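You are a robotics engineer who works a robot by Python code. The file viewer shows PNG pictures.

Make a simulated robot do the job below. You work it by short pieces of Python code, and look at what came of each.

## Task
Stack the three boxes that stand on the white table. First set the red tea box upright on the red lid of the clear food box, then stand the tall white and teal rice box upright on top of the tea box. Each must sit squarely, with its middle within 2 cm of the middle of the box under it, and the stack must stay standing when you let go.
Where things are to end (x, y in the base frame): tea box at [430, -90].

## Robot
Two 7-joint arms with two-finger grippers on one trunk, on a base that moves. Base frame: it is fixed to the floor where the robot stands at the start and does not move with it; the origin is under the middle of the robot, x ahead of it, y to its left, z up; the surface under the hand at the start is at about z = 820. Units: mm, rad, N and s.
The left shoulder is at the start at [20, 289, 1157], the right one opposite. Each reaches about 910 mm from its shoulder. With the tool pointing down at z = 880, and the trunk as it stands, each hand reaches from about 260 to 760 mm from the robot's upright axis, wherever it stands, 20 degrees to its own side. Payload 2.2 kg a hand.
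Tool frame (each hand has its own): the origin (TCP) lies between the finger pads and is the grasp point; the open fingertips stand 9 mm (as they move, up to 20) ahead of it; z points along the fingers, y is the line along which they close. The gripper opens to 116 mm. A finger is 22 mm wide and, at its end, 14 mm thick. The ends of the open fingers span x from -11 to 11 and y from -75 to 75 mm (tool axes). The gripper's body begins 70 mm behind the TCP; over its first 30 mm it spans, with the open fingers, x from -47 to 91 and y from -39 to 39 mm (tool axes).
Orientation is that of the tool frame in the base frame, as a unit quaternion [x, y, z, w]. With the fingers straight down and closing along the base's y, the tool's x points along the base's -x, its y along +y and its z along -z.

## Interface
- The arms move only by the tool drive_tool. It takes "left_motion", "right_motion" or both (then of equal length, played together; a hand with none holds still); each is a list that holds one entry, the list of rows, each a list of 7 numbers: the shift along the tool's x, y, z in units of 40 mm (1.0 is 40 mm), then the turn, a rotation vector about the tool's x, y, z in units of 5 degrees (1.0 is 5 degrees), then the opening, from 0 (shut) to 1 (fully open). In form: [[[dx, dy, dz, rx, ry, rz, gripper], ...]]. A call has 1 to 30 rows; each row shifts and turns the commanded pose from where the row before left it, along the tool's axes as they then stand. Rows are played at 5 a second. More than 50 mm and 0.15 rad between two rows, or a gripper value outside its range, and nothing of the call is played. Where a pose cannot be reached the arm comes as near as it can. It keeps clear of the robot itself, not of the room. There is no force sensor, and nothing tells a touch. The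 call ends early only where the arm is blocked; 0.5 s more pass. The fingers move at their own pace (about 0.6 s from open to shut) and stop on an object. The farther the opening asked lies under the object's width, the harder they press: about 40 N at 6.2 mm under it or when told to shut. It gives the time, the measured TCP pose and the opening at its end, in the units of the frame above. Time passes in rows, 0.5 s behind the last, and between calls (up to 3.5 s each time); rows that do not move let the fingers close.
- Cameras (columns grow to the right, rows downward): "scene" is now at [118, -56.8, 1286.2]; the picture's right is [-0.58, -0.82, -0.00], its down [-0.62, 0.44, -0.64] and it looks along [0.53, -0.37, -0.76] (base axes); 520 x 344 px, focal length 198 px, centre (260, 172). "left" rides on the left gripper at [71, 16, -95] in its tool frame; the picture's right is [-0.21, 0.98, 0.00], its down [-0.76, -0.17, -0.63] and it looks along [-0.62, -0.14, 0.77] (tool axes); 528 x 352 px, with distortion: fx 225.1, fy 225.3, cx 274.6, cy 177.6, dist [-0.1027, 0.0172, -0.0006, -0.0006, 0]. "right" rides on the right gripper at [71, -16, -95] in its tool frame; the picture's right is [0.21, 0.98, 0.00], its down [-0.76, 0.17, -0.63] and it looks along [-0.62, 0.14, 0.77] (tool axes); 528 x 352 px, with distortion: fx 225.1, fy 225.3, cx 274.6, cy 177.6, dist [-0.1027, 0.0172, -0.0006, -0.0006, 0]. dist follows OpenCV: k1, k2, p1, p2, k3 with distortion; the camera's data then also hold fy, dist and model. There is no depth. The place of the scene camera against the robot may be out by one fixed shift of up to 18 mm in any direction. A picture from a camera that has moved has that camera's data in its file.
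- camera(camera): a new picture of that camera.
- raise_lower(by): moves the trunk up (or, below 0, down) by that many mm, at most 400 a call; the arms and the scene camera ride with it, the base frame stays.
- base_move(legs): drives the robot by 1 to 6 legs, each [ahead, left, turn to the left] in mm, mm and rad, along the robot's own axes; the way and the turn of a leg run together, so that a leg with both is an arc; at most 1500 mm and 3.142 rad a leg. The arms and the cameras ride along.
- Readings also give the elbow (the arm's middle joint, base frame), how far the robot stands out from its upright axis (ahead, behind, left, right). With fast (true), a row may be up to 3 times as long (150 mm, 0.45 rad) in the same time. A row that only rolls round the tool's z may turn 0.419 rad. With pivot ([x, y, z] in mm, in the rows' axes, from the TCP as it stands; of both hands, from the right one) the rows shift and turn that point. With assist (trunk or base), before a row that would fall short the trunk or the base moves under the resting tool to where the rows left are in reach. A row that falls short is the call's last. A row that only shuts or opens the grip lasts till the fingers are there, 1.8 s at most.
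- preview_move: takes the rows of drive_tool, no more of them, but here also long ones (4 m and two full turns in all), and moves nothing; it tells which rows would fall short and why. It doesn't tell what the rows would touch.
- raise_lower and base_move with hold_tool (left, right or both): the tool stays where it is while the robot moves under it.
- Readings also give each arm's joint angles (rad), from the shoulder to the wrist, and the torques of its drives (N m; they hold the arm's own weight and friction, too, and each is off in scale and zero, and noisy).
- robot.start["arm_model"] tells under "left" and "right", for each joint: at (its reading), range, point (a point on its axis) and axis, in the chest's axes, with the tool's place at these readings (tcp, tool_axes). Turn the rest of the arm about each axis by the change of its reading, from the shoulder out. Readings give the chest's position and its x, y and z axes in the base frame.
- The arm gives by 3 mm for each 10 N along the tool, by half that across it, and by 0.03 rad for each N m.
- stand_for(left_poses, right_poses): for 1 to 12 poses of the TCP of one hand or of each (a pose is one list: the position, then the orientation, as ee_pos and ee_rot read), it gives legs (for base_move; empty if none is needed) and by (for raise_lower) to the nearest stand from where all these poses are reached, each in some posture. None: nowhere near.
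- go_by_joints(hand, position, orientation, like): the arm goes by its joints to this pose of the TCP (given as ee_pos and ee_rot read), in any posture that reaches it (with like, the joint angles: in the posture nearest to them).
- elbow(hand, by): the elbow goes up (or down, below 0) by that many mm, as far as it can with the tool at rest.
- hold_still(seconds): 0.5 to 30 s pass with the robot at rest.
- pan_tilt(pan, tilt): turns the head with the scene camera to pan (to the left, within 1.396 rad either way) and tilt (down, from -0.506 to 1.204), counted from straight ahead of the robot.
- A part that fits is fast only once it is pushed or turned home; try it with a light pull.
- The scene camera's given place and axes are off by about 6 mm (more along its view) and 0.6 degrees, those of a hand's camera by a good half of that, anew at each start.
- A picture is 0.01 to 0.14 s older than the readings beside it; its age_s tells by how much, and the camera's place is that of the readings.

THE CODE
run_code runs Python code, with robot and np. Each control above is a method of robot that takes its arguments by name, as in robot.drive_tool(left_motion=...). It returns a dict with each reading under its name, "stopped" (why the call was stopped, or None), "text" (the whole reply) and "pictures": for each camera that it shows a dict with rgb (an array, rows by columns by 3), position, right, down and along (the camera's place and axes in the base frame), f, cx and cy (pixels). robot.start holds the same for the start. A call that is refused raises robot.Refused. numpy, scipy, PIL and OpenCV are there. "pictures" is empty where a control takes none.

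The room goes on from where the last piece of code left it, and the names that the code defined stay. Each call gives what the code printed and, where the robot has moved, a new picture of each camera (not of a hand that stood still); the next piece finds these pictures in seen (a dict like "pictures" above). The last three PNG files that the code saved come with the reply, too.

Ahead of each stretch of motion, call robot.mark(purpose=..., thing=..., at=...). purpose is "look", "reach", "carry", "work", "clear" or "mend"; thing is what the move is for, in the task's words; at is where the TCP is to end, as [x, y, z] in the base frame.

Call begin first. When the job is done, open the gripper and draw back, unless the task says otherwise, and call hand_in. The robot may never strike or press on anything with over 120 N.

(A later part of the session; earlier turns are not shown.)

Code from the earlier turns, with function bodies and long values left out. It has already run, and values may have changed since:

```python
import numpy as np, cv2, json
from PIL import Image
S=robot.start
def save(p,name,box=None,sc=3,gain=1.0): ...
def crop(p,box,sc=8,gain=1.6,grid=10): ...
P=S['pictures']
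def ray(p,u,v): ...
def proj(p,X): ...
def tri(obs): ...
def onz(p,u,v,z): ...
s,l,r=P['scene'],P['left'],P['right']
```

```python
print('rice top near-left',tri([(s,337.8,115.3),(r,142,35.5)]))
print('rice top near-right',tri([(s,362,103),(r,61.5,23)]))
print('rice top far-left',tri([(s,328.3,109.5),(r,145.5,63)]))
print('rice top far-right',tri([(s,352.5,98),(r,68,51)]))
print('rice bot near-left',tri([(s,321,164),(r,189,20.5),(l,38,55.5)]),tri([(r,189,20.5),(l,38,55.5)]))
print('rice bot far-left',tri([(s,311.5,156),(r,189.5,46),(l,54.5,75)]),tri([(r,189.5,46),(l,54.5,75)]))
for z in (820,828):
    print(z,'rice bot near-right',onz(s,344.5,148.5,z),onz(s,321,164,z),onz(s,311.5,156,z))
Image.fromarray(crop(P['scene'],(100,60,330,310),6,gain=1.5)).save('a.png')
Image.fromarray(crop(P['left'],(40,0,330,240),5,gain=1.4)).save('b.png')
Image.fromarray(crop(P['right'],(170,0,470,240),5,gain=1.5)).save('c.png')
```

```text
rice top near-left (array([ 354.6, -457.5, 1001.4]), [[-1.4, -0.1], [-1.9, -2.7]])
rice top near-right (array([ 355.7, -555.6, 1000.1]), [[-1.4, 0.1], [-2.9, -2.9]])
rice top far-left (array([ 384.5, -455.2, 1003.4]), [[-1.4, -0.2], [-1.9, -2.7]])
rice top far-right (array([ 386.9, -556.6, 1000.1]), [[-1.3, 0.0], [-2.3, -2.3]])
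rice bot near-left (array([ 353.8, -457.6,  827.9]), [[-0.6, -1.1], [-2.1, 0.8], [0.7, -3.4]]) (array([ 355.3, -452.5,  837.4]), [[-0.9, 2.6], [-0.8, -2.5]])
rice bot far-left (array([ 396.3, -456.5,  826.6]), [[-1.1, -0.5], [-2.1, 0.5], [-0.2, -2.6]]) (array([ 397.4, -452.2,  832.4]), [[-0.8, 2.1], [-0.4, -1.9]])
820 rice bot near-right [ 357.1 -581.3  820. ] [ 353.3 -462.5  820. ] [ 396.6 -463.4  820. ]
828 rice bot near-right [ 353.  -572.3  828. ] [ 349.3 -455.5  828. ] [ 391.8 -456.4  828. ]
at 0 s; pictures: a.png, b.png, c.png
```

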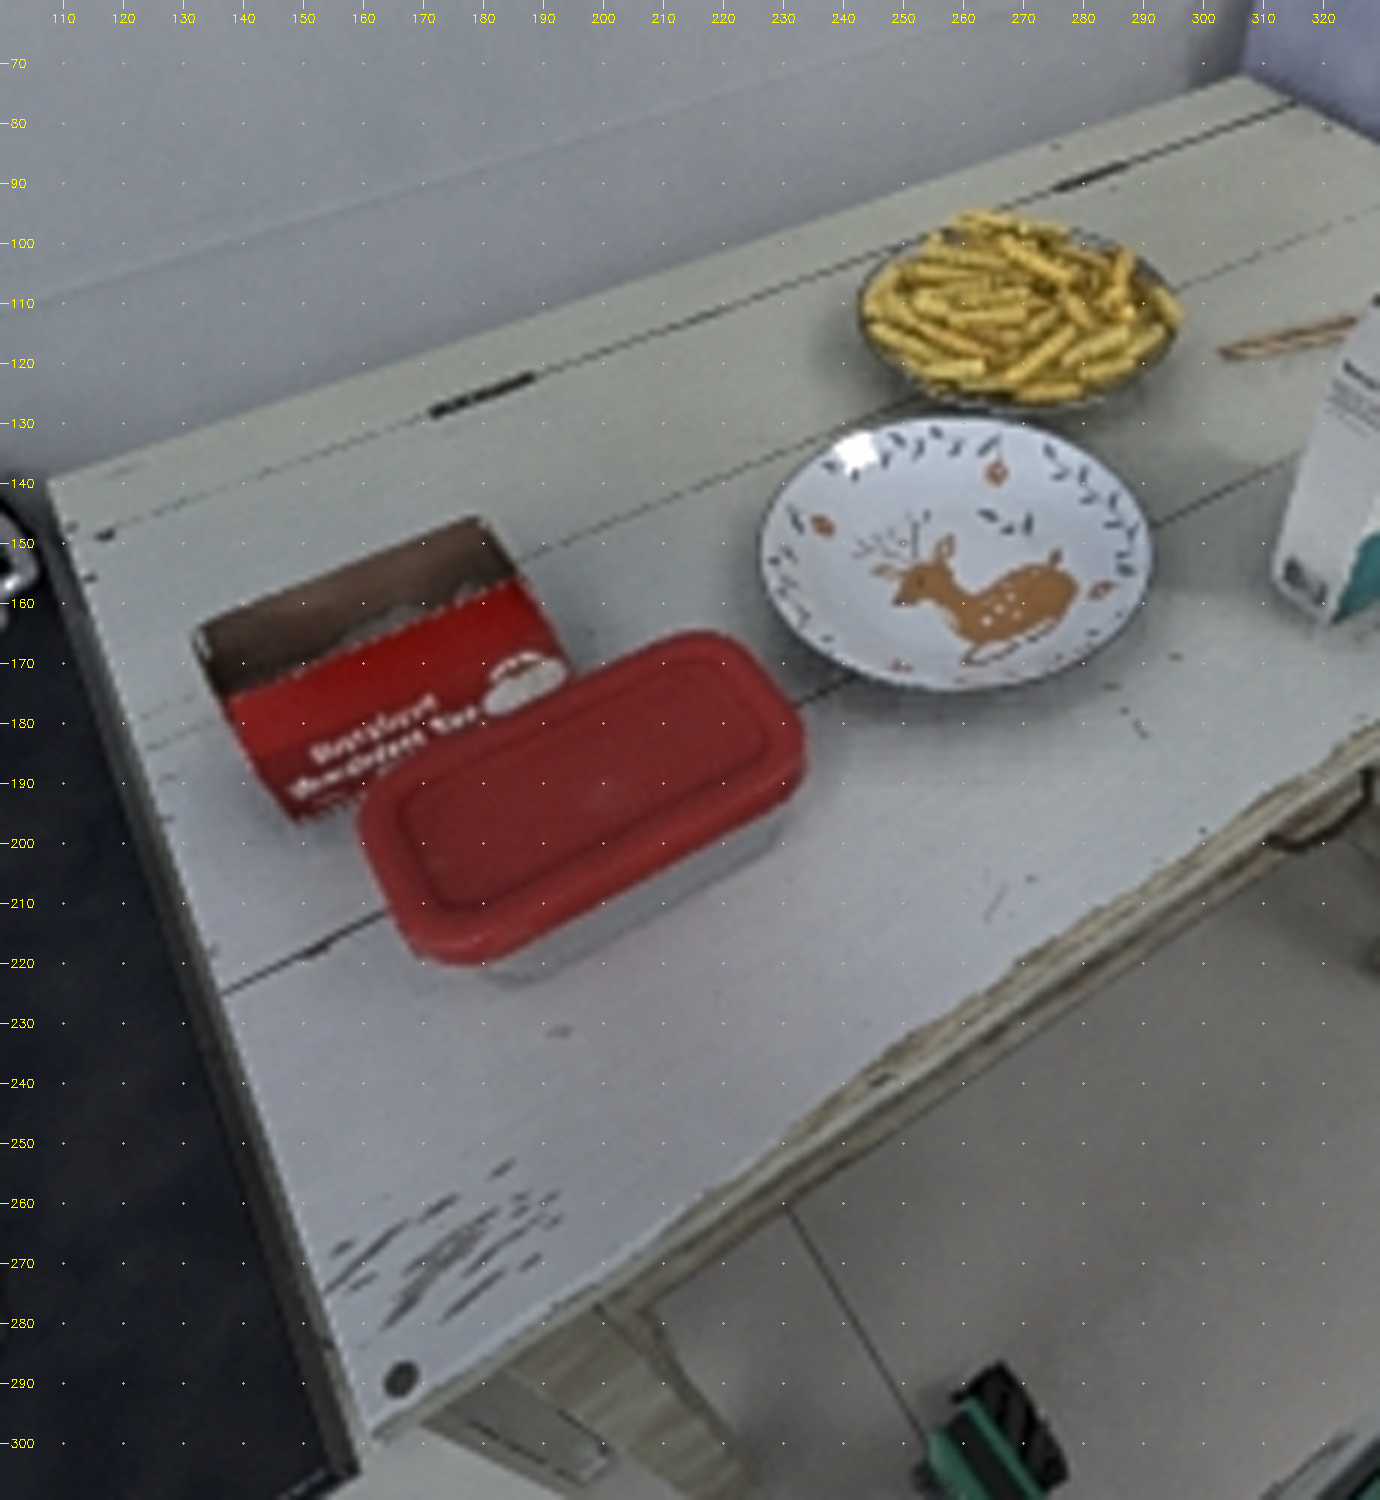

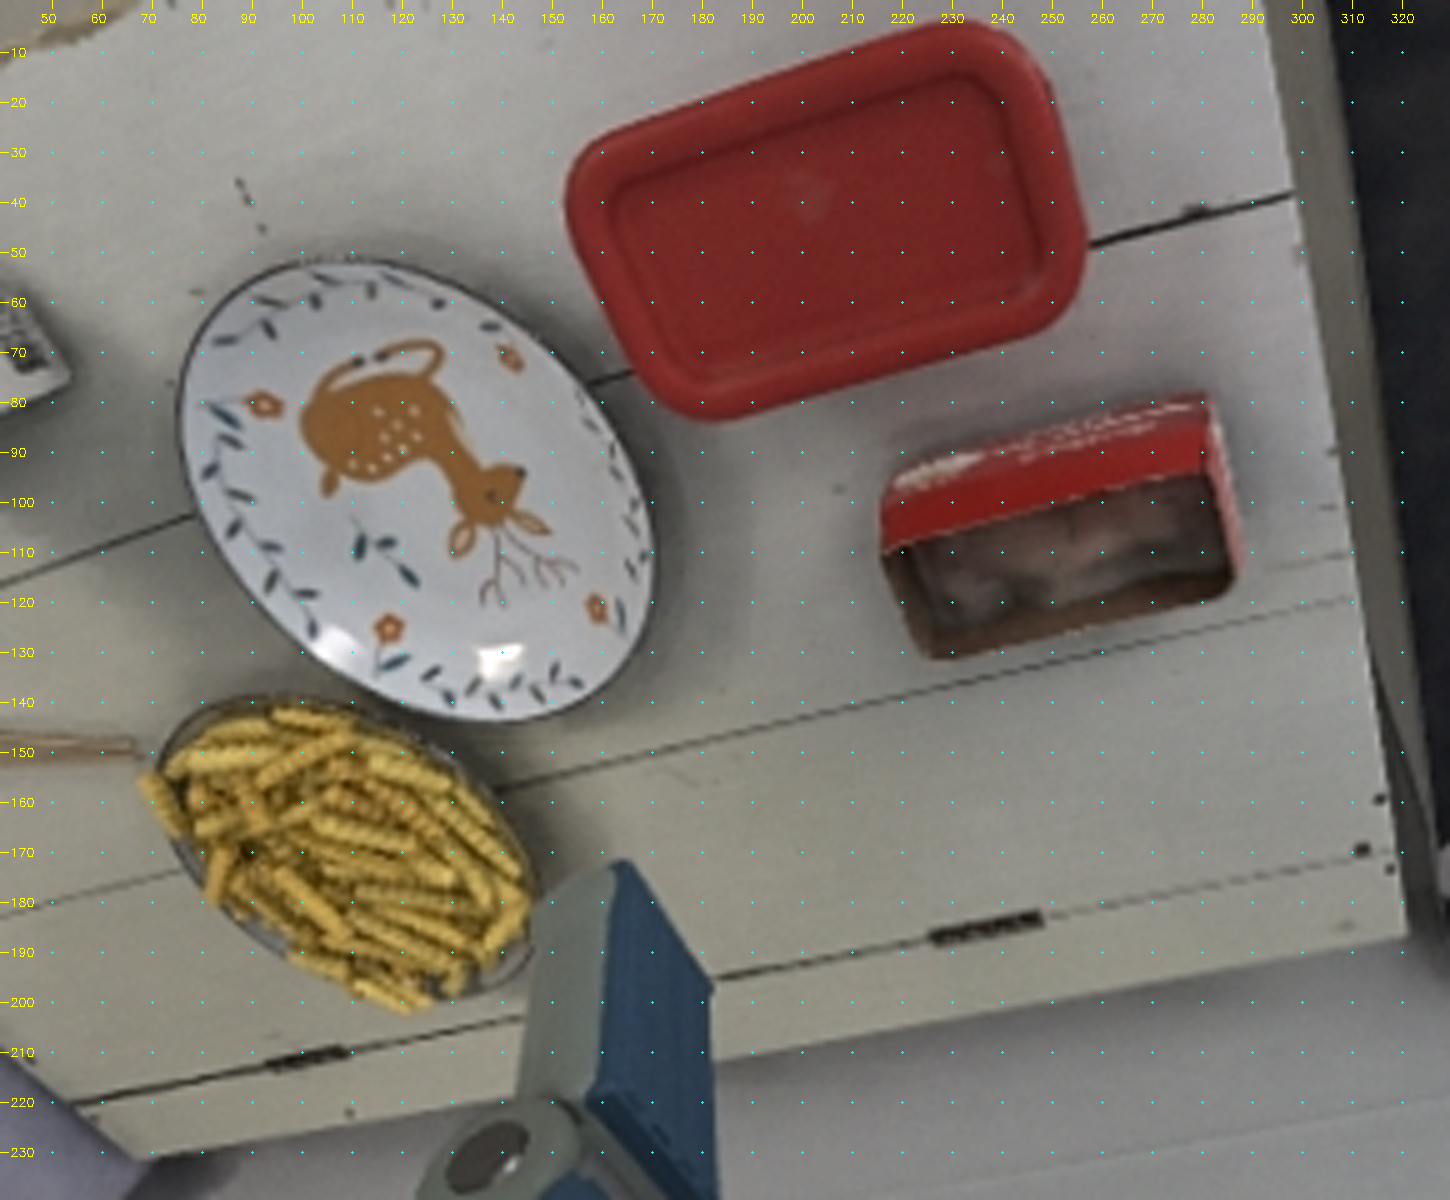

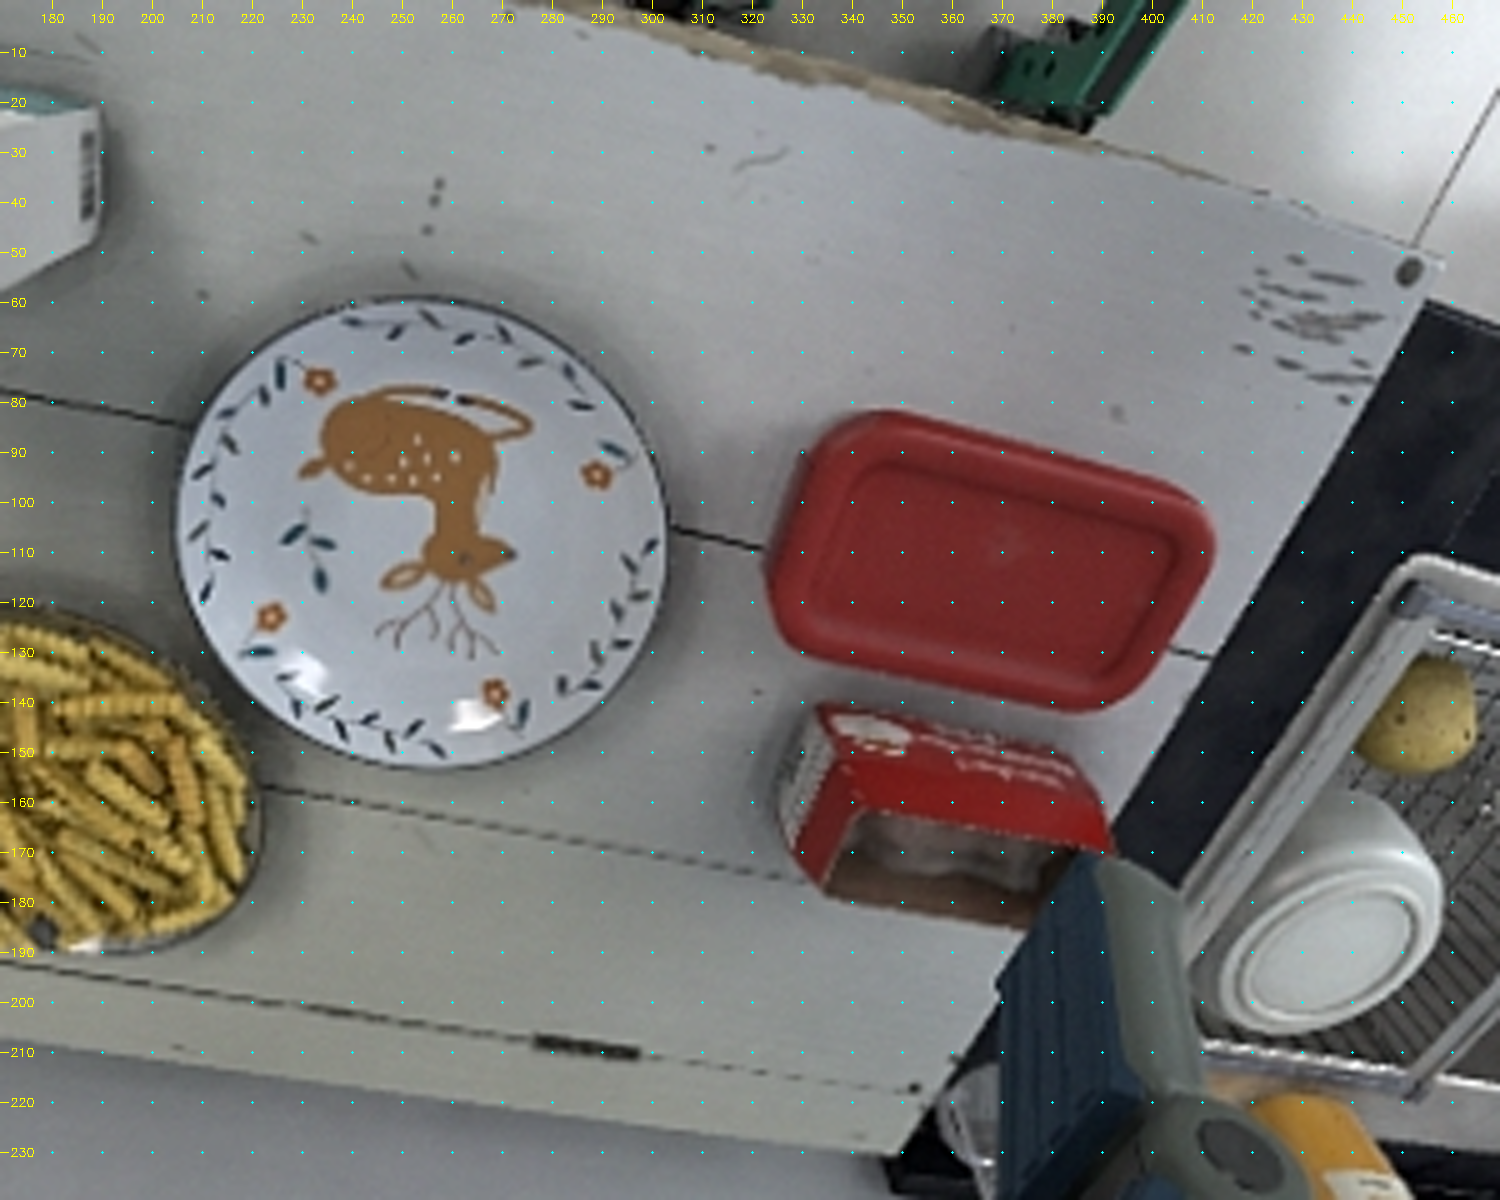

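```python
from scipy.optimize import least_squares
from scipy.spatial.transform import Rotation as Rot
def corr(p,c):
    q=dict(p);R=np.array([p['right'],p['down'],p['along']],float).T
    U,_,Vt=np.linalg.svd(R);R=U@Vt
    q['position']=np.array(p['position'],float)+R@c[:3]
    R2=R@Rot.from_rotvec(c[3:]).as_matrix()
    q['right'],q['down'],q['along']=R2.T
    return q
pics={'s0':('scene',P['scene']),'l0':('left',P['left']),'r0':('right',P['right'])}
pts={
'flA':(0,dict(s0=(283,157.7),l0=(92.3,80.5),r0=(233.5,75.7))),
'flB':(0,dict(s0=(265.5,138),l0=(117.5,125.3),r0=(223.7,123))),
'flC':(0,dict(s0=(236.5,147),l0=(159,121.2),r0=(268.5,138.2))),
'flD':(0,dict(s0=(249.5,170.5),l0=(141.7,71),r0=(289,94.5))),
'hL':(1,dict(s0=(171.5,128.3),l0=(248,183.3),r0=(297.5,210.3))),
'hR':(1,dict(s0=(188.3,122.3),l0=(225.5,187),r0=(276.5,207.8))),
'nail':(1,dict(s0=(117,148.7),l0=(312,169.5),r0=(352.3,217.2))),
'sp1':(1,dict(s0=(295.5,169),l0=(79,58),r0=(210,58.5))),
'sp2':(1,dict(s0=(287,177.7),l0=(92,45.3),r0=(255,45.5))),
'sp3':(1,dict(s0=(193,231.3),r0=(393,82))),
'bign':(1,dict(s0=(166.3,289.3),r0=(451.3,54))),
'sp4':(1,dict(s0=(271.3,206),r0=(311.5,29))),
'sp5':(1,dict(s0=(197.8,165),l0=(207.3,97.3),r0=(321,138))),
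'eye':(0,dict(s0=(253,156.3),l0=(137.5,98.7),r0=(262.3,111.2))),
'riceNL':(0,dict(s0=(337.8,115.3),r0=(142,35.5))),
'riceNR':(0,dict(s0=(362,103),r0=(61.5,23))),
'riceFL':(0,dict(s0=(328.3,109.5),r0=(145.5,63))),
'teaNR':(0,dict(s0=(185.5,155.5),l0=(215.8,110),r0=(342,161))),
'teaNL':(0,dict(s0=(137.3,176),l0=(280.5,94),r0=(392.5,170))),
}
CAMS=['scene','left','right']
def bundle(pts,pics,verbose=True):
    names=list(pts)
    X0=np.array([tri([(pics[k][1],*uv) for k,uv in pts[n][1].items()])[0] for n in names])
    pk=list(pics)
    def unpack(x):
        C={c:x[6*i:6*i+6] for i,c in enumerate(CAMS)}
        E={k:x[19+6*i:25+6*i] for i,k in enumerate(pk)}
        return C,x[18],E,x[19+6*len(pk):].reshape(-1,3)
    def res(x):
        C,zt,E,X=unpack(x);out=[]
        Q={k:corr(corr(p,C[c]),E[k]) for k,(c,p) in pics.items()}
        for n,Xi in zip(names,X):
            for k,uv in pts[n][1].items(): out+=list((proj(Q[k],Xi)[0]-uv)/0.5)
            if pts[n][0]: out.append((Xi[2]-zt)/0.7)
        out+=list(C['scene'][:3]/8)+list(C['scene'][3:]/0.008)
        for c in ['left','right']: out+=list(C[c][:3]/2.5)+list(C[c][3:]/0.005)
        for k in pk: out+=list(E[k][:3]/0.6)+list(E[k][3:]/0.0015)
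        out.append((zt-820)/5)
        return np.array(out)
    x0=np.r_[np.zeros(18),822,np.zeros(6*len(pk)),X0.ravel()]
    sol=least_squares(res,x0,loss='soft_l1',f_scale=2,x_scale='jac')
    C,zt,E,X=unpack(sol.x)
    Q={k:corr(corr(p,C[c]),E[k]) for k,(c,p) in pics.items()}
    if verbose:
        for c in C: print(c,np.round(C[c][:3],1),np.round(np.degrees(C[c][3:]),2))
        print('table',zt)
        for n,Xi in zip(names,X): print(n,np.round(Xi,1),{k:np.round(proj(Q[k],Xi)[0]-uv,1).tolist() for k,uv in pts[n][1].items()})
    return C,zt,Q,dict(zip(names,X))
C,zt,Q,XP=bundle(pts,pics)
s,l,r=Q['s0'],Q['l0'],Q['r0']
print('tea top far-right',tri([(s,179.3,145.3),(l,225,131.5),(r,333.8,178.5)]))
print('tea top far-left',tri([(s,132,164.5),(l,287,117.5)]))
print('tea bottom near-left',tri([(s,149,197),(l,281,77.8),(r,382.5,150)]))
print('tea bottom near-right',tri([(l,219,93),(r,332.5,140)]))
print('lid spot',tri([(s,200,191.5),(l,201,38.5),(r,370.5,108.5)]))
print('rice top far-right',tri([(s,352.5,98),(r,68,51)]))
print('rice bot near-left',tri([(s,321,164),(r,189,20.5),(l,38,55.5)]))
print('rice bot far-left',tri([(s,311.5,156),(r,189.5,46),(l,54.5,75)]))
print('rice bot near-right',onz(s,344.5,148.5,zt))
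```

```text
scene [-4.7  2.  11.6] [ 0.05  0.53 -0.99]
left [ 1.1 -1.3 -1.6] [-0.03 -0.02  0.26]
right [-1.8  0.4  0.5] [ 0.04 -0.06 -0.03]
table 822.3103478205476
flA [ 430.8 -365.8  840.6] {'s0': [-0.1, -0.2], 'l0': [0.1, -0.5], 'r0': [-0.2, 0.2]}
flB [ 535.4 -375.8  839.7] {'s0': [0.1, 0.1], 'l0': [-0.0, -0.3], 'r0': [-0.1, 0.3]}
flC [ 551.8 -272.3  839.5] {'s0': [0.1, 0.0], 'l0': [0.0, -0.1], 'r0': [-0.0, 0.2]}
flD [ 444.3 -251.8  840.1] {'s0': [-0.0, 0.1], 'l0': [-0.1, -0.1], 'r0': [-0.1, 0.2]}
hL [ 786.8 -134.7  822.2] {'s0': [-0.2, -0.0], 'l0': [-0.2, -0.1], 'r0': [0.0, 0.1]}
hR [ 787.3 -200.6  822.4] {'s0': [0.2, -0.1], 'l0': [0.3, 0.2], 'r0': [0.0, -0.4]}
nail [779.4  47.  822.3] {'s0': [0.0, -0.2], 'l0': [-0.0, 0.4], 'r0': [0.3, -0.5]}
sp1 [ 405.  -398.5  821.7] {'s0': [0.0, -6.5], 'l0': [-0.5, 11.9], 'r0': [9.5, -1.9]}
sp2 [ 372.6 -335.4  822.5] {'s0': [-0.2, 0.1], 'l0': [0.2, -0.5], 'r0': [-0.5, 0.2]}
sp3 [372.9 -45.1 822.3] {'s0': [-0.0, 0.0], 'r0': [-0.0, -0.0]}
bign [290.   45.8 822.3] {'s0': [-0.2, -0.2], 'r0': [0.0, -0.2]}
sp4 [ 322.5 -239.8  822.4] {'s0': [-0.2, 0.2], 'r0': [-0.2, -0.0]}
sp5 [ 533.9 -149.1  822.7] {'s0': [6.8, 5.2], 'l0': [0.5, 0.4], 'r0': [0.0, 0.3]}
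eye [ 494.3 -297.6  831.5] {'s0': [0.1, -0.1], 'l0': [0.0, -0.1], 'r0': [-0.0, 0.1]}
riceNL [ 359.  -460.2  996.6] {'s0': [-0.1, -0.0], 'r0': [-0.0, -0.0]}
riceNR [ 359.6 -556.8  998.2] {'s0': [0.1, 0.0], 'r0': [0.0, 0.0]}
riceFL [ 390.1 -458.5  997.1] {'s0': [-0.4, -0.1], 'r0': [-0.1, -0.2]}
teaNR [ 537.2 -113.9  902. ] {'s0': [0.3, -0.1], 'l0': [0.1, -0.2], 'r0': [0.0, 0.2]}
teaNL [534.8   8.6 902.1] {'s0': [-0.4, 0.2], 'l0': [-0.3, -0.1], 'r0': [-0.3, 0.2]}
tea top far-right (array([ 584.7, -113.6,  902. ]), [[-0.1, 0.0], [-0.1, 0.5], [0.1, -0.4]])
tea top far-left (array([583.2,  10.8, 900. ]), [[-0.4, 0.3], [-0.5, 0.3]])
tea bottom near-left (array([529. ,  13.5, 823.7]), [[-0.1, -0.1], [0.0, 0.1], [0.0, -0.3]])
tea bottom near-right (array([ 530.2, -121.3,  824.9]), [[-0.0, 0.4], [0.2, -0.3]])
lid spot (array([419.9, -99.1, 886.9]), [[0.3, 0.3], [-0.1, 0.2], [0.2, 0.4]])
rice top far-right (array([ 391.5, -559. ,  996.8]), [[0.2, 0.0], [0.3, 0.3]])
rice bot near-left (array([ 353.8, -457.4,  827.6]), [[0.1, -0.6], [-0.6, 0.5], [0.6, -1.3]])
rice bot far-left (array([ 396.2, -456.5,  825.7]), [[-0.4, -0.1], [-0.7, 0.1], [-0.2, -0.8]])
rice bot near-right [ 360.5 -578.8  822.3]
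at 0 s; pictures: none, as the robot has not moved
```

```python
pts['sp1']=(1,dict(l0=(79,58),r0=(231.5,47)));pts['sp5']=(1,dict(l0=(207.3,97.3),r0=(321,138)))
C,zt,Q,XP=bundle(pts,pics)
s,l,r=Q['s0'],Q['l0'],Q['r0']
def ortho(p,z,xr,yr,sc=4,gain=1.6):
    xs=np.arange(xr[1],xr[0],-1/sc);ys=np.arange(yr[1],yr[0],-1/sc)
    XX,YY=np.meshgrid(xs,ys,indexing='ij')
    uv=proj(p,np.c_[XX.ravel(),YY.ravel(),np.full(XX.size,z)]).astype(np.float32)
    im=cv2.remap(p['rgb'],uv[:,0].reshape(XX.shape),uv[:,1].reshape(XX.shape),cv2.INTER_CUBIC)
    im=np.clip(im.astype(float)*gain,0,255).astype(np.uint8).copy()
    for x in range(int(np.ceil(xr[0]/20)*20),int(xr[1]),20):
        Y=int((xr[1]-x)*sc);cv2.putText(im,str(x),(2,Y+4),cv2.FONT_HERSHEY_SIMPLEX,0.4,(255,255,0),1)
        for y in range(int(np.ceil(yr[0]/20)*20),int(yr[1]),20):
            cv2.circle(im,(int((yr[1]-y)*sc),Y),1,(0,255,255),-1)
    for y in range(int(np.ceil(yr[0]/20)*20),int(yr[1]),20):
        cv2.putText(im,str(y),(int((yr[1]-y)*sc)-14,12),cv2.FONT_HERSHEY_SIMPLEX,0.4,(255,255,0),1)
    return im
Image.fromarray(np.hstack([ortho(p,887,(350,510),(-200,20),3) for p in (s,l,r)])).save('a.png')
Image.fromarray(np.hstack([ortho(p,902,(490,620),(-150,50),3) for p in (s,l,r)])).save('b.png')
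Image.fromarray(np.hstack([ortho(p,997,(330,420),(-590,-420),4) for p in (s,r)])).save('c.png')
```

```text
scene [-4.   2.6 11.9] [-0.03  0.38 -0.81]
left [ 0.9 -1.3 -1.8] [-0.02  0.06  0.49]
right [-1.7  0.7  0.7] [ 0.08 -0.01 -0.04]
table 821.7642005161484
flA [ 430.7 -365.3  838.7] {'s0': [0.0, -0.2], 'l0': [0.1, -0.1], 'r0': [-0.0, -0.0]}
flB [ 535.3 -375.2  838.2] {'s0': [0.2, 0.1], 'l0': [0.0, 0.0], 'r0': [0.1, 0.1]}
flC [ 551.8 -271.5  838.3] {'s0': [0.2, 0.0], 'l0': [0.0, 0.0], 'r0': [0.1, 0.0]}
flD [ 444.2 -251.   838.7] {'s0': [0.0, 0.2], 'l0': [-0.1, 0.1], 'r0': [0.1, 0.0]}
hL [ 786.9 -133.9  821.7] {'s0': [-0.2, 0.0], 'l0': [-0.2, -0.0], 'r0': [0.0, 0.1]}
hR [ 787.1 -199.8  821.9] {'s0': [0.3, -0.1], 'l0': [0.3, 0.3], 'r0': [0.1, -0.4]}
nail [780.2  48.  821.8] {'s0': [0.1, -0.0], 'l0': [0.1, 0.3], 'r0': [0.2, -0.4]}
sp1 [ 384.  -377.3  821.8] {'l0': [0.0, -0.4], 'r0': [-0.2, 0.3]}
sp2 [ 372.3 -334.3  821.7] {'s0': [-0.1, -0.1], 'l0': [-0.1, -0.2], 'r0': [-0.1, 0.1]}
sp3 [372.8 -44.  821.8] {'s0': [0.1, 0.0], 'r0': [0.0, 0.1]}
bign [289.8  47.1 821.7] {'s0': [-0.0, -0.1], 'r0': [0.1, -0.0]}
sp4 [ 322.3 -239.   821.8] {'s0': [-0.0, 0.0], 'r0': [-0.0, -0.0]}
sp5 [ 532.9 -148.7  821.8] {'l0': [0.1, 0.1], 'r0': [0.0, -0.2]}
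eye [ 494.2 -296.8  830. ] {'s0': [0.2, -0.1], 'l0': [0.1, 0.1], 'r0': [0.1, -0.1]}
riceNL [ 359.7 -461.4  993.2] {'s0': [-0.1, -0.0], 'r0': [-0.0, -0.1]}
riceNR [ 360.7 -560.   993.7] {'s0': [0.2, 0.0], 'r0': [0.0, 0.1]}
riceFL [ 391.1 -459.8  993.8] {'s0': [-0.5, -0.1], 'r0': [-0.1, -0.2]}
teaNR [ 537.1 -113.1  901.4] {'s0': [0.3, -0.0], 'l0': [0.1, -0.1], 'r0': [0.1, 0.2]}
teaNL [534.9   9.6 901.8] {'s0': [-0.4, 0.3], 'l0': [-0.3, -0.2], 'r0': [-0.2, 0.3]}
at 0 s; pictures: a.png, b.png, c.png
```

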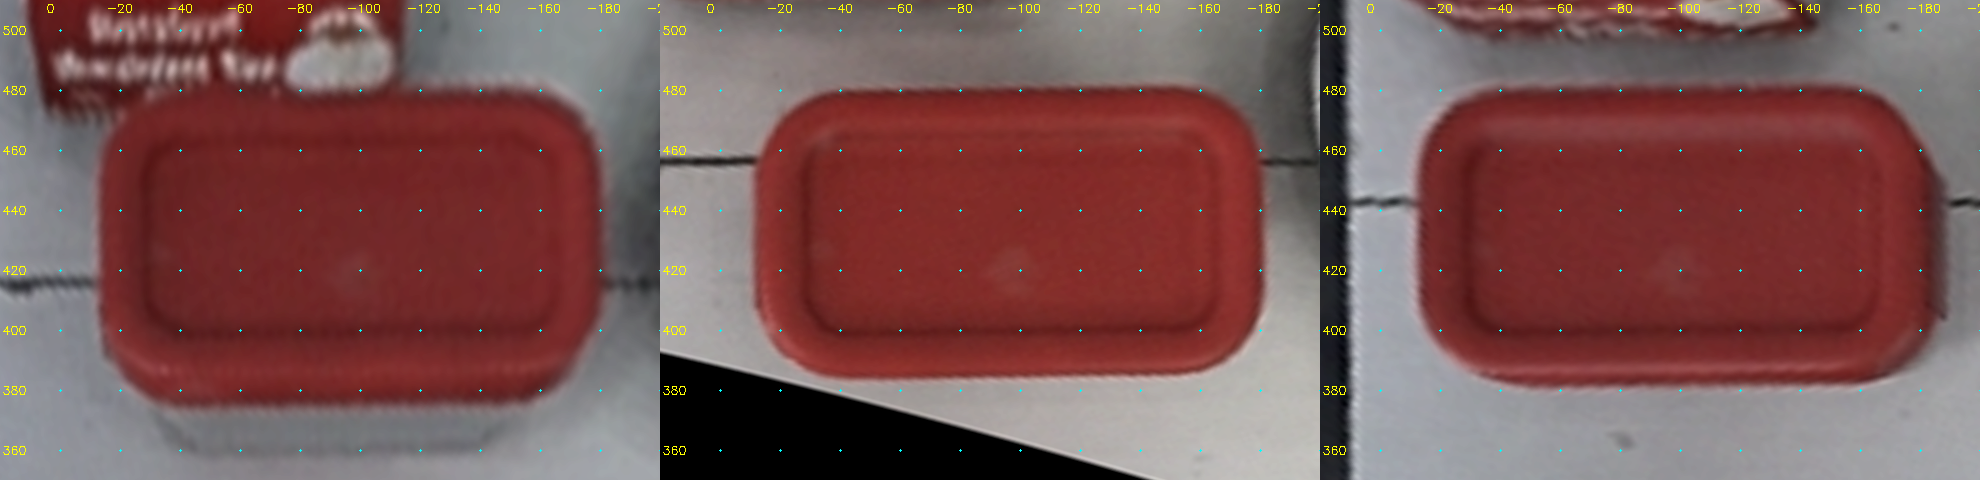

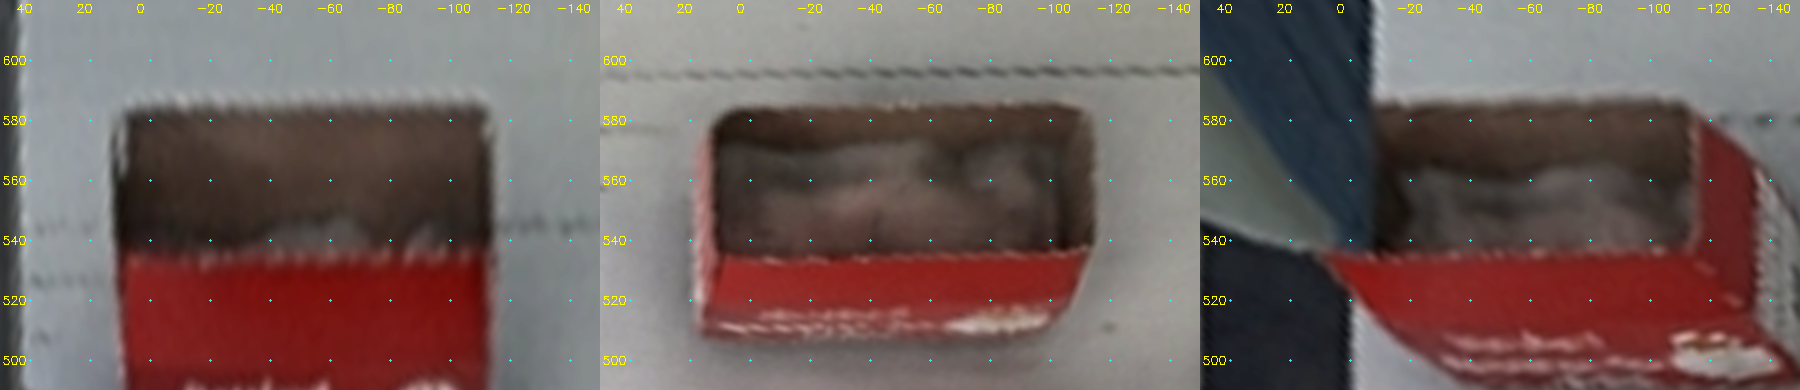

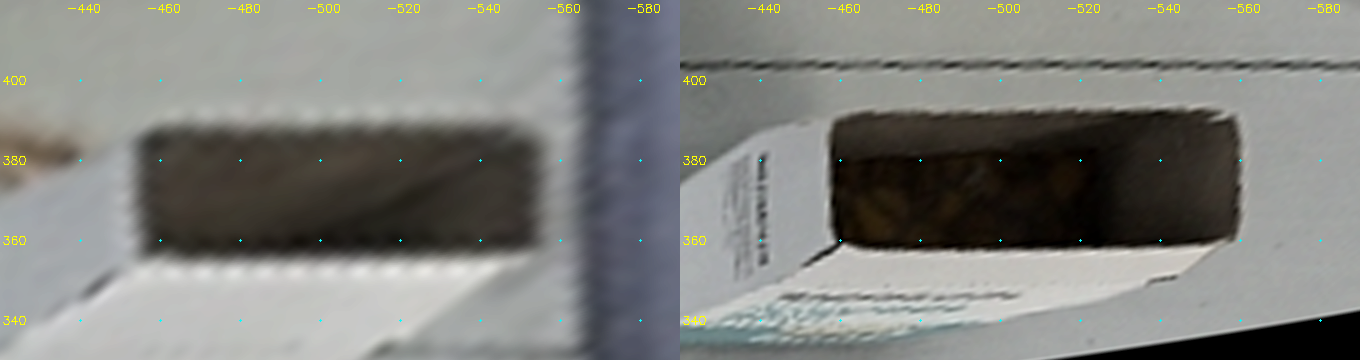

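```python
from scipy.spatial.transform import Slerp
from scipy.interpolate import CubicSpline, PchipInterpolator
def Rdown(yaw): return Rot.from_euler('z',yaw,degrees=True)*Rot.from_quat([0,1,0,0])
last=S
def pose(h,res=None):
    res=res or last
    return np.array(res[h+'_ee_pos'],float),Rot.from_quat(res[h+'_ee_rot'])
def prof(n,a=0.3):
    t=np.linspace(0,1,2001);v=np.ones_like(t)
    v[t<a]=np.sin(np.pi/2*t[t<a]/a);m=t>1-a;v[m]=np.sin(np.pi/2*(1-t[m])/a)
    c=np.cumsum(v);c=(c-c[0])/(c[-1]-c[0])
    return np.interp(np.arange(1,n+1)/n,t,c)
def bez(cp,u):
    cp=[np.array(c,float) for c in cp]
    while len(cp)>1: cp=[(1-u)*a+u*b for a,b in zip(cp[:-1],cp[1:])]
    return cp[0]
def sstep(x,a,b):
    x=np.clip((x-a)/(b-a),0,1);return x
def path(cp,R0,R1,g0,g1,n,rr=(0,1),gr=(0,1),a=0.3):
    U=np.linspace(0,1,400);B=np.array([bez(cp,u) for u in U])
    L=np.r_[0,np.cumsum(np.linalg.norm(np.diff(B,axis=0),axis=1))];L=L/max(L[-1],1e-9) if L[-1]>1e-6 else U
    sl=Slerp([0,1],Rot.concatenate([R0,R1]));out=[]
    for sv in prof(n,a):
        out.append((bez(cp,np.interp(sv,L,U)),sl(float(sstep(sv,*rr))),g0+(g1-g0)*sstep(sv,*gr)))
    return out
def rows(p0,R0,ps):
    out=[]
    for p,R,g in ps:
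        d=R0.inv().apply(p-p0);w=(R0.inv()*R).as_rotvec()
        assert np.linalg.norm(d)<49.5 and np.linalg.norm(w)<0.149,(d,w)
        out.append([*(d/40),*(np.degrees(w)/5),float(np.clip(g/116,0,1))]);p0,R0=p,R
    return [[[float(x) for x in r_] for r_ in out]]
def show(res):
    print('stopped',res['stopped'],'t',res['t'])
    for h in ('left','right'):
        p,R=pose(h,res);print(h,p,'yaw/tilts',np.round((R*Rot.from_quat([0,1,0,0]).inv()).as_euler('zyx',degrees=True),2),'w',res[h+'_width'],'q',res[h+'_joint angles'],'tq',res[h+'_joint torques'],'elbow',res[h+'_elbow'])
    print(res['chest position'],res['robot x, y, heading'])
p0,R0=pose('left')
ps=path([p0,[560,-52,1120],[560,-52,985]],R0,Rdown(-89),116,92,15)
ps2=path([[560,-52,985],[560,-52,860]],Rdown(-89),Rdown(-89),92,92,5)
ps3=path([[560,-52,860],[560,-52,990],[433,-96,990],[433,-96,922]],Rdown(-89),Rdown(-89.5),92,92,9)
print(robot.preview_move(left_motion=rows(p0,R0,ps+ps2+ps3))['text'])
p0r,R0r=pose('right')
qs=path([p0r,[376,-511,1190],[376,-511,1070]],R0r,Rdown(90),116,80,15)+path([[376,-511,1070],[376,-511,945]],Rdown(90),Rdown(90),80,80,5)
print(robot.preview_move(right_motion=rows(p0r,R0r,qs))['text'])
```

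```text
every row is in reach
every row is in reach
at 0 s; pictures: scene
```

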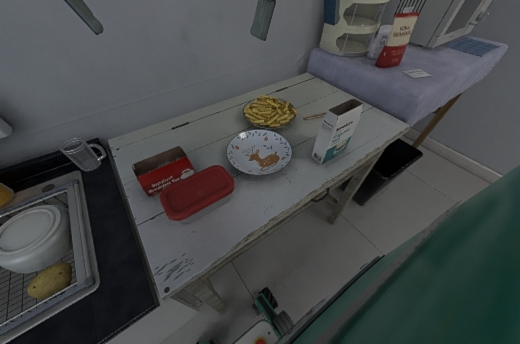

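```python
robot.mark(purpose='reach',thing='red tea box',at=[560,-52,860])
p0,R0=pose('left')
ps=path([p0,[560,-52,1090],[560,-52,955]],R0,Rdown(-89),116,92,15)
last=robot.drive_tool(left_motion=rows(p0,R0,ps))
cmdL=ps[-1]
show(last)
print(last['pictures'].keys())
```

```text
stopped None t 4.6
left [558.6 -50.8 956.3] yaw/tilts [-89.03  -0.    -0.16] w 91.2 q [2.053, -0.241, 0.726, 1.096, -0.602, -1.096, -0.682] tq [23.71, 5.48, 3.58, -5.84, 0.03, 0.16, -0.02] elbow [341.6, 179.4, 1298.0]
right [ 371.2 -297.  1197. ] yaw/tilts [0.11 0.   0.11] w 114.4 q [2.971, 0.646, 0.552, 2.009, -0.651, -1.384, 0.702] tq [9.49, -5.85, 5.84, -7.32, 0.07, -0.03, 0.06] elbow [96.2, -494.4, 1446.2]
[3.2, -3.8, 1153.2] [-2.2, -1.3, -0.003]
dict_keys([])
at 5 s; pictures: scene, left
```

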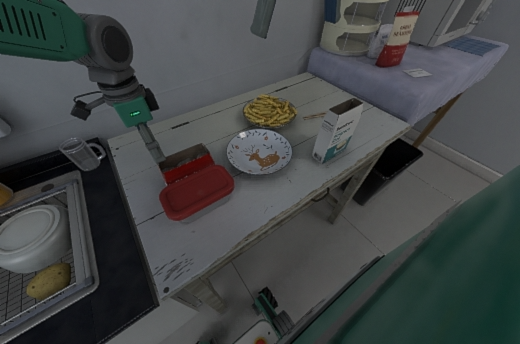

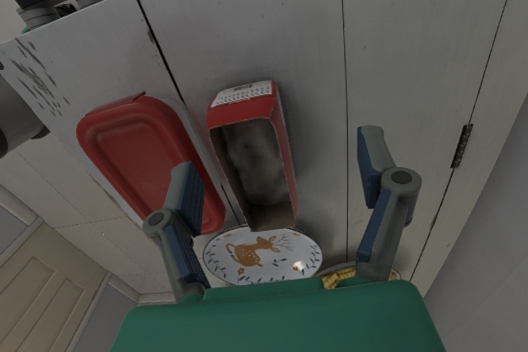

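```python
pics['l1']=('left',seen['left']);pics['s1']=('scene',seen['scene'])
l1=corr(seen['left'],C['left'])
def boxpts(c,yaw,lx,ly,z):
    R=Rot.from_euler('z',yaw,degrees=True)
    return [R.apply([a*lx/2,b*ly/2,0])+[c[0],c[1],z] for a,b in ((-1,-1),(-1,1),(1,1),(1,-1))]
def overlay(p,polys,box,sc=5,gain=1.8):
    im=crop(p,box,sc,gain)
    for poly in polys:
        poly=np.array(poly);N=len(poly)
        for i in range(N):
            seg=np.linspace(poly[i],poly[(i+1)%N],12);uv=(proj(p,seg)-[box[0],box[1]]+0.5)*sc
            cv2.polylines(im,[uv.astype(np.int32)],False,(0,255,0),1)
    return im
Image.fromarray(crop(l1,(60,60,330,300),5,1.8)).save('a.png')
Image.fromarray(overlay(l1,[boxpts((560,-52),1,50,125,902),boxpts((560,-52),1,62,137,822),boxpts((433,-96.5),0.5,95,168,887)],(60,60,330,300))).save('b.png')
Image.fromarray(ortho(l1,902,(500,620),(-140,50),6,2)).save('c.png')
```

```text
at 5 s; pictures: a.png, b.png, c.png
```

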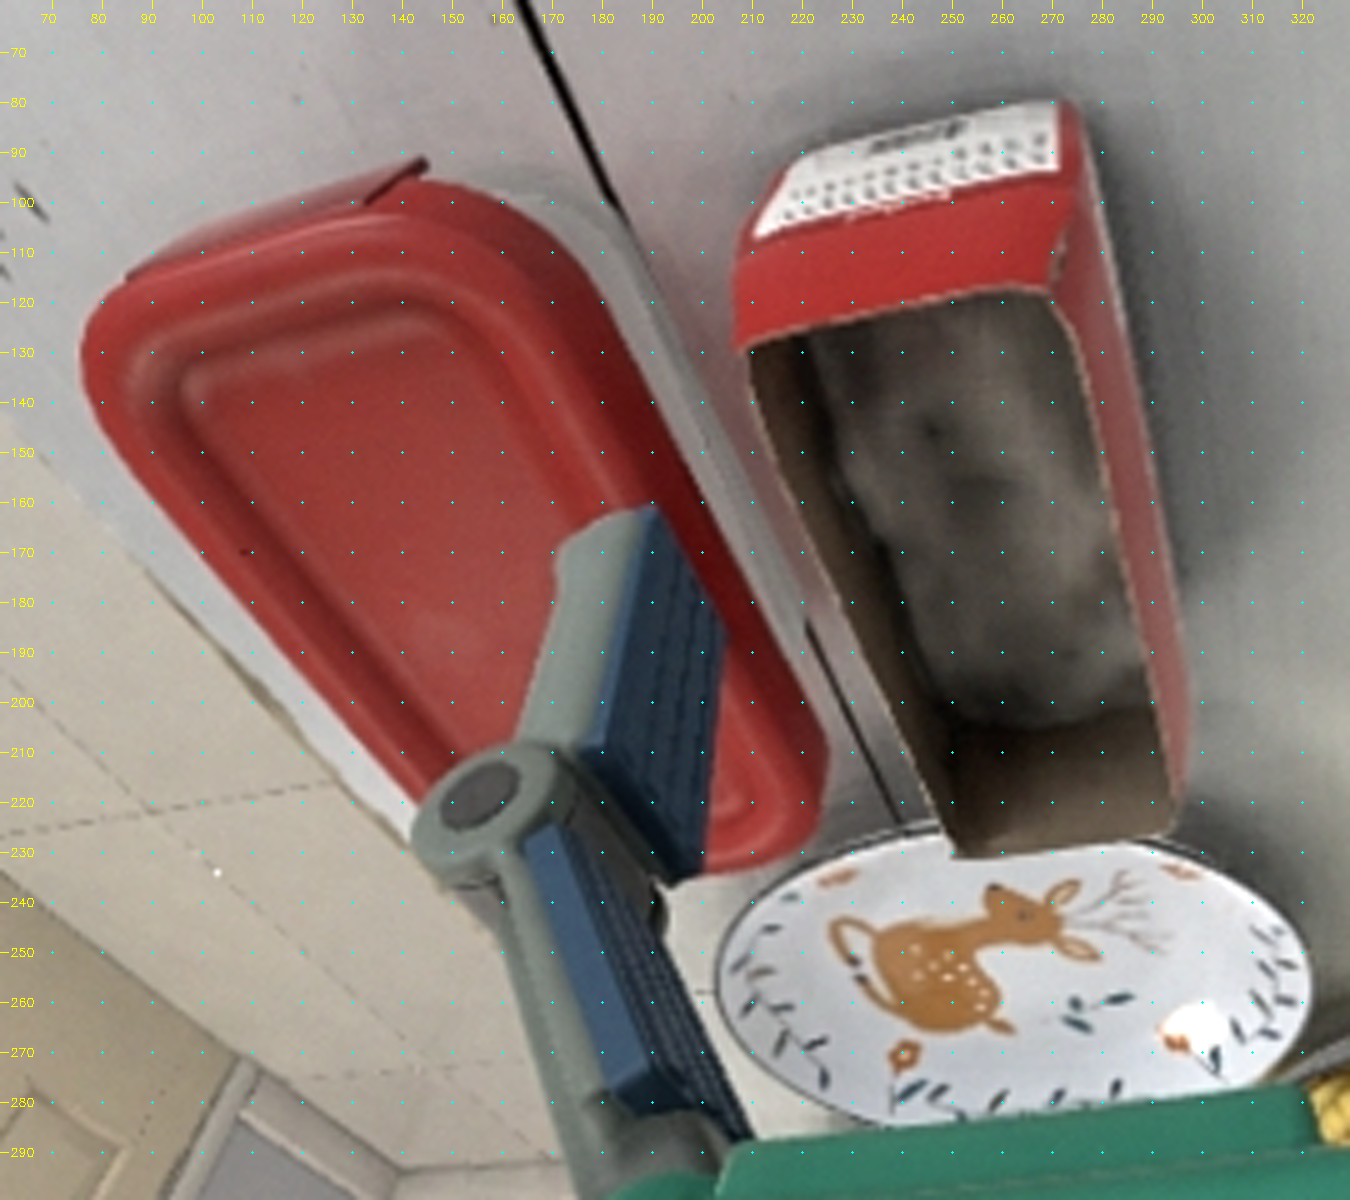

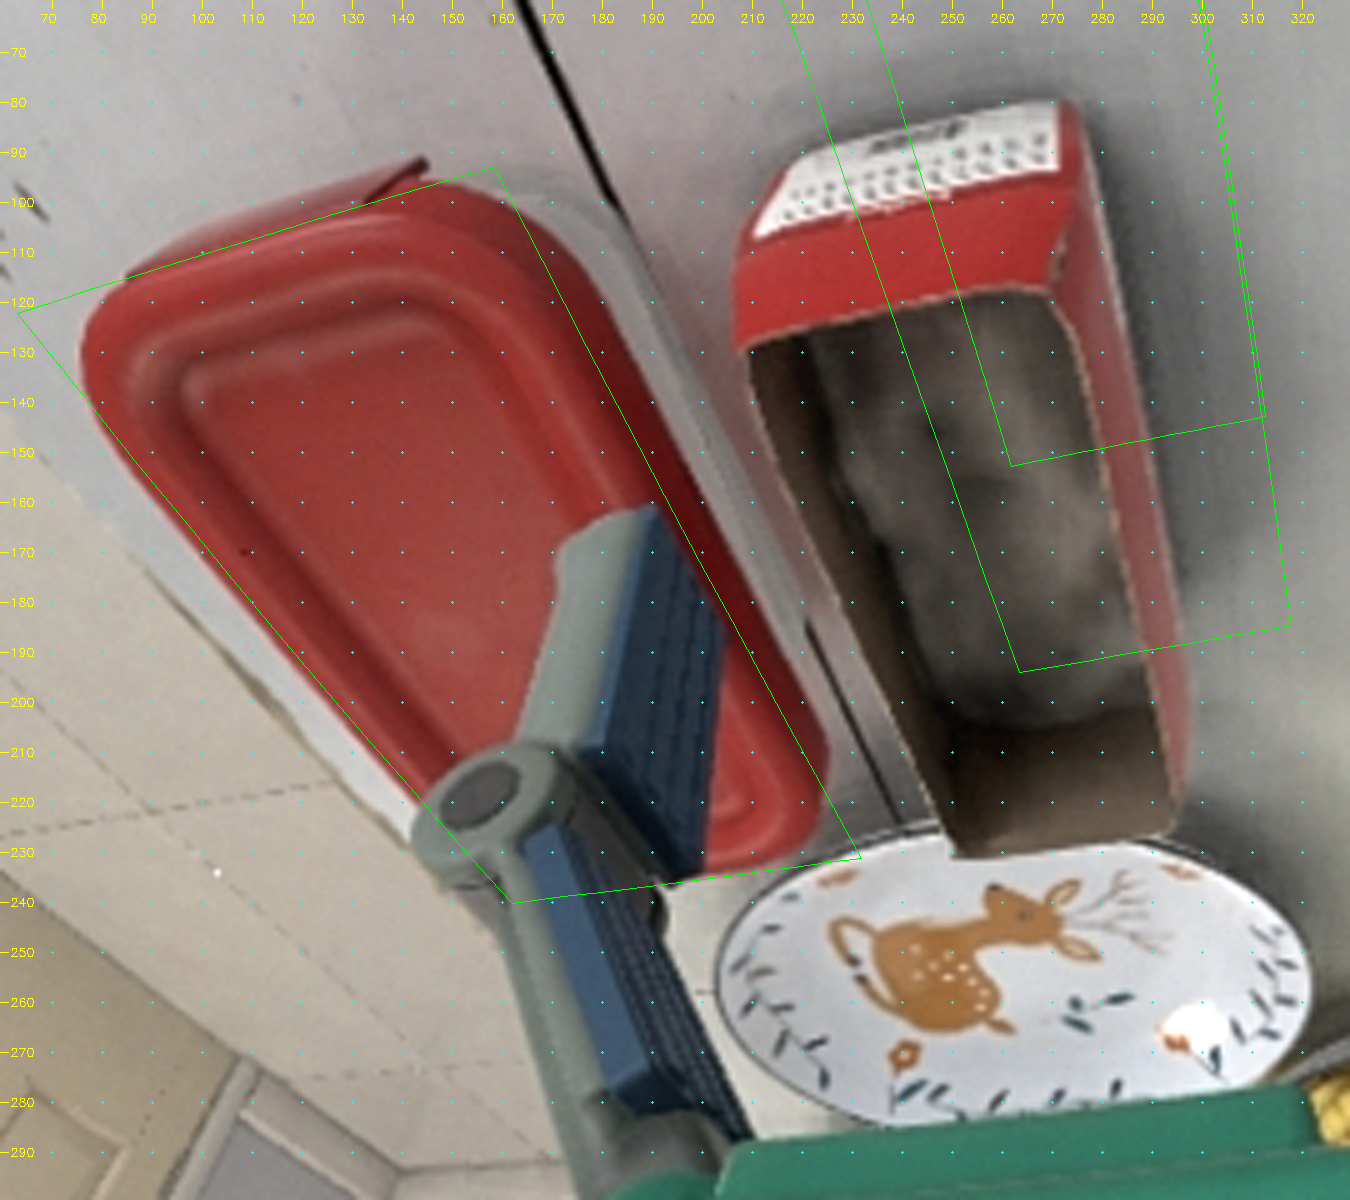

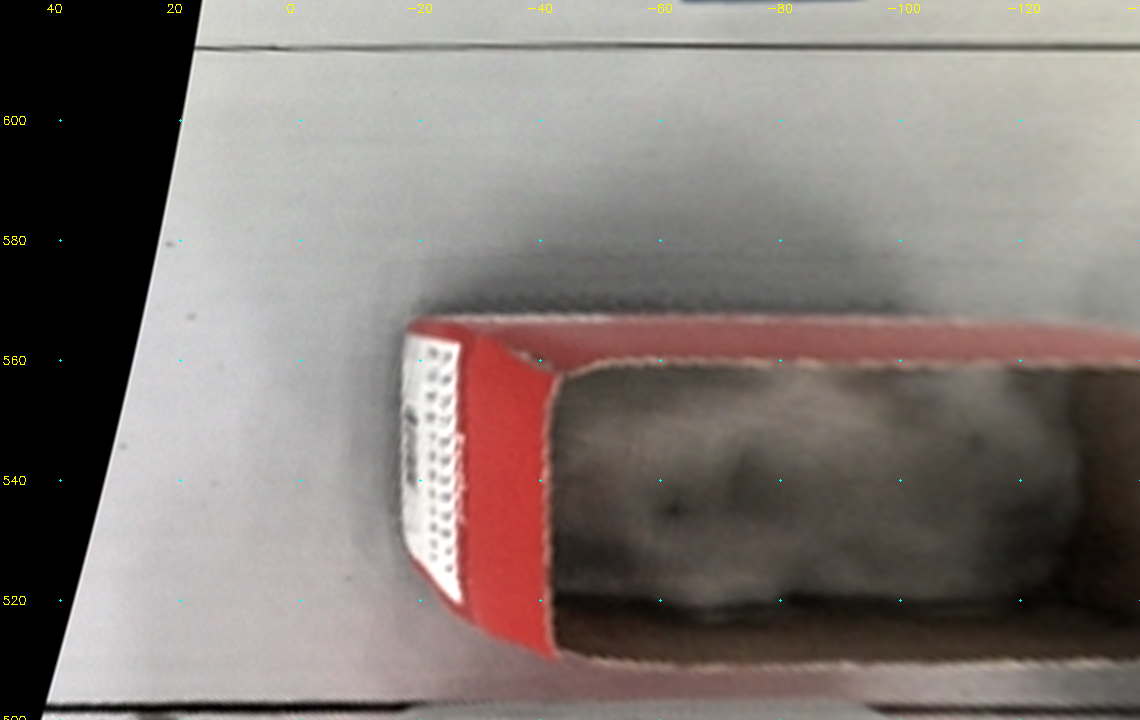

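```python
rr=robot.camera(camera='right');pics['r1']=('right',rr['pictures']['right'])
ll=robot.camera(camera='left');pics['l1b']=('left',ll['pictures']['left'])
s1=corr(pics['s1'][1],C['scene']);r1=corr(pics['r1'][1],C['right']);l1b=corr(pics['l1b'][1],C['left'])
print(np.abs(l1b['rgb'].astype(int)-l1['rgb']).mean(),rr['t'] if 't' in rr else None)
Image.fromarray(crop(s1,(120,110,250,235),9)).save('a.png')
Image.fromarray(crop(r1,(290,70,425,195),9)).save('b.png')
Image.fromarray(np.vstack([np.hstack([ortho(p,902,(470,600),(-190,0),3.3,g) for p,g in ((s1,1.6),(l1b,2),(r1,1.6))]),np.hstack([ortho(p,994,(310,440),(-600,-410),3.3,g) for p,g in ((s1,1.6),(r,1.6),(r1,1.6))])])).save('c.png')
```

```text
1.1088459165518825 None
at 5 s; pictures: a.png, b.png, c.png
```

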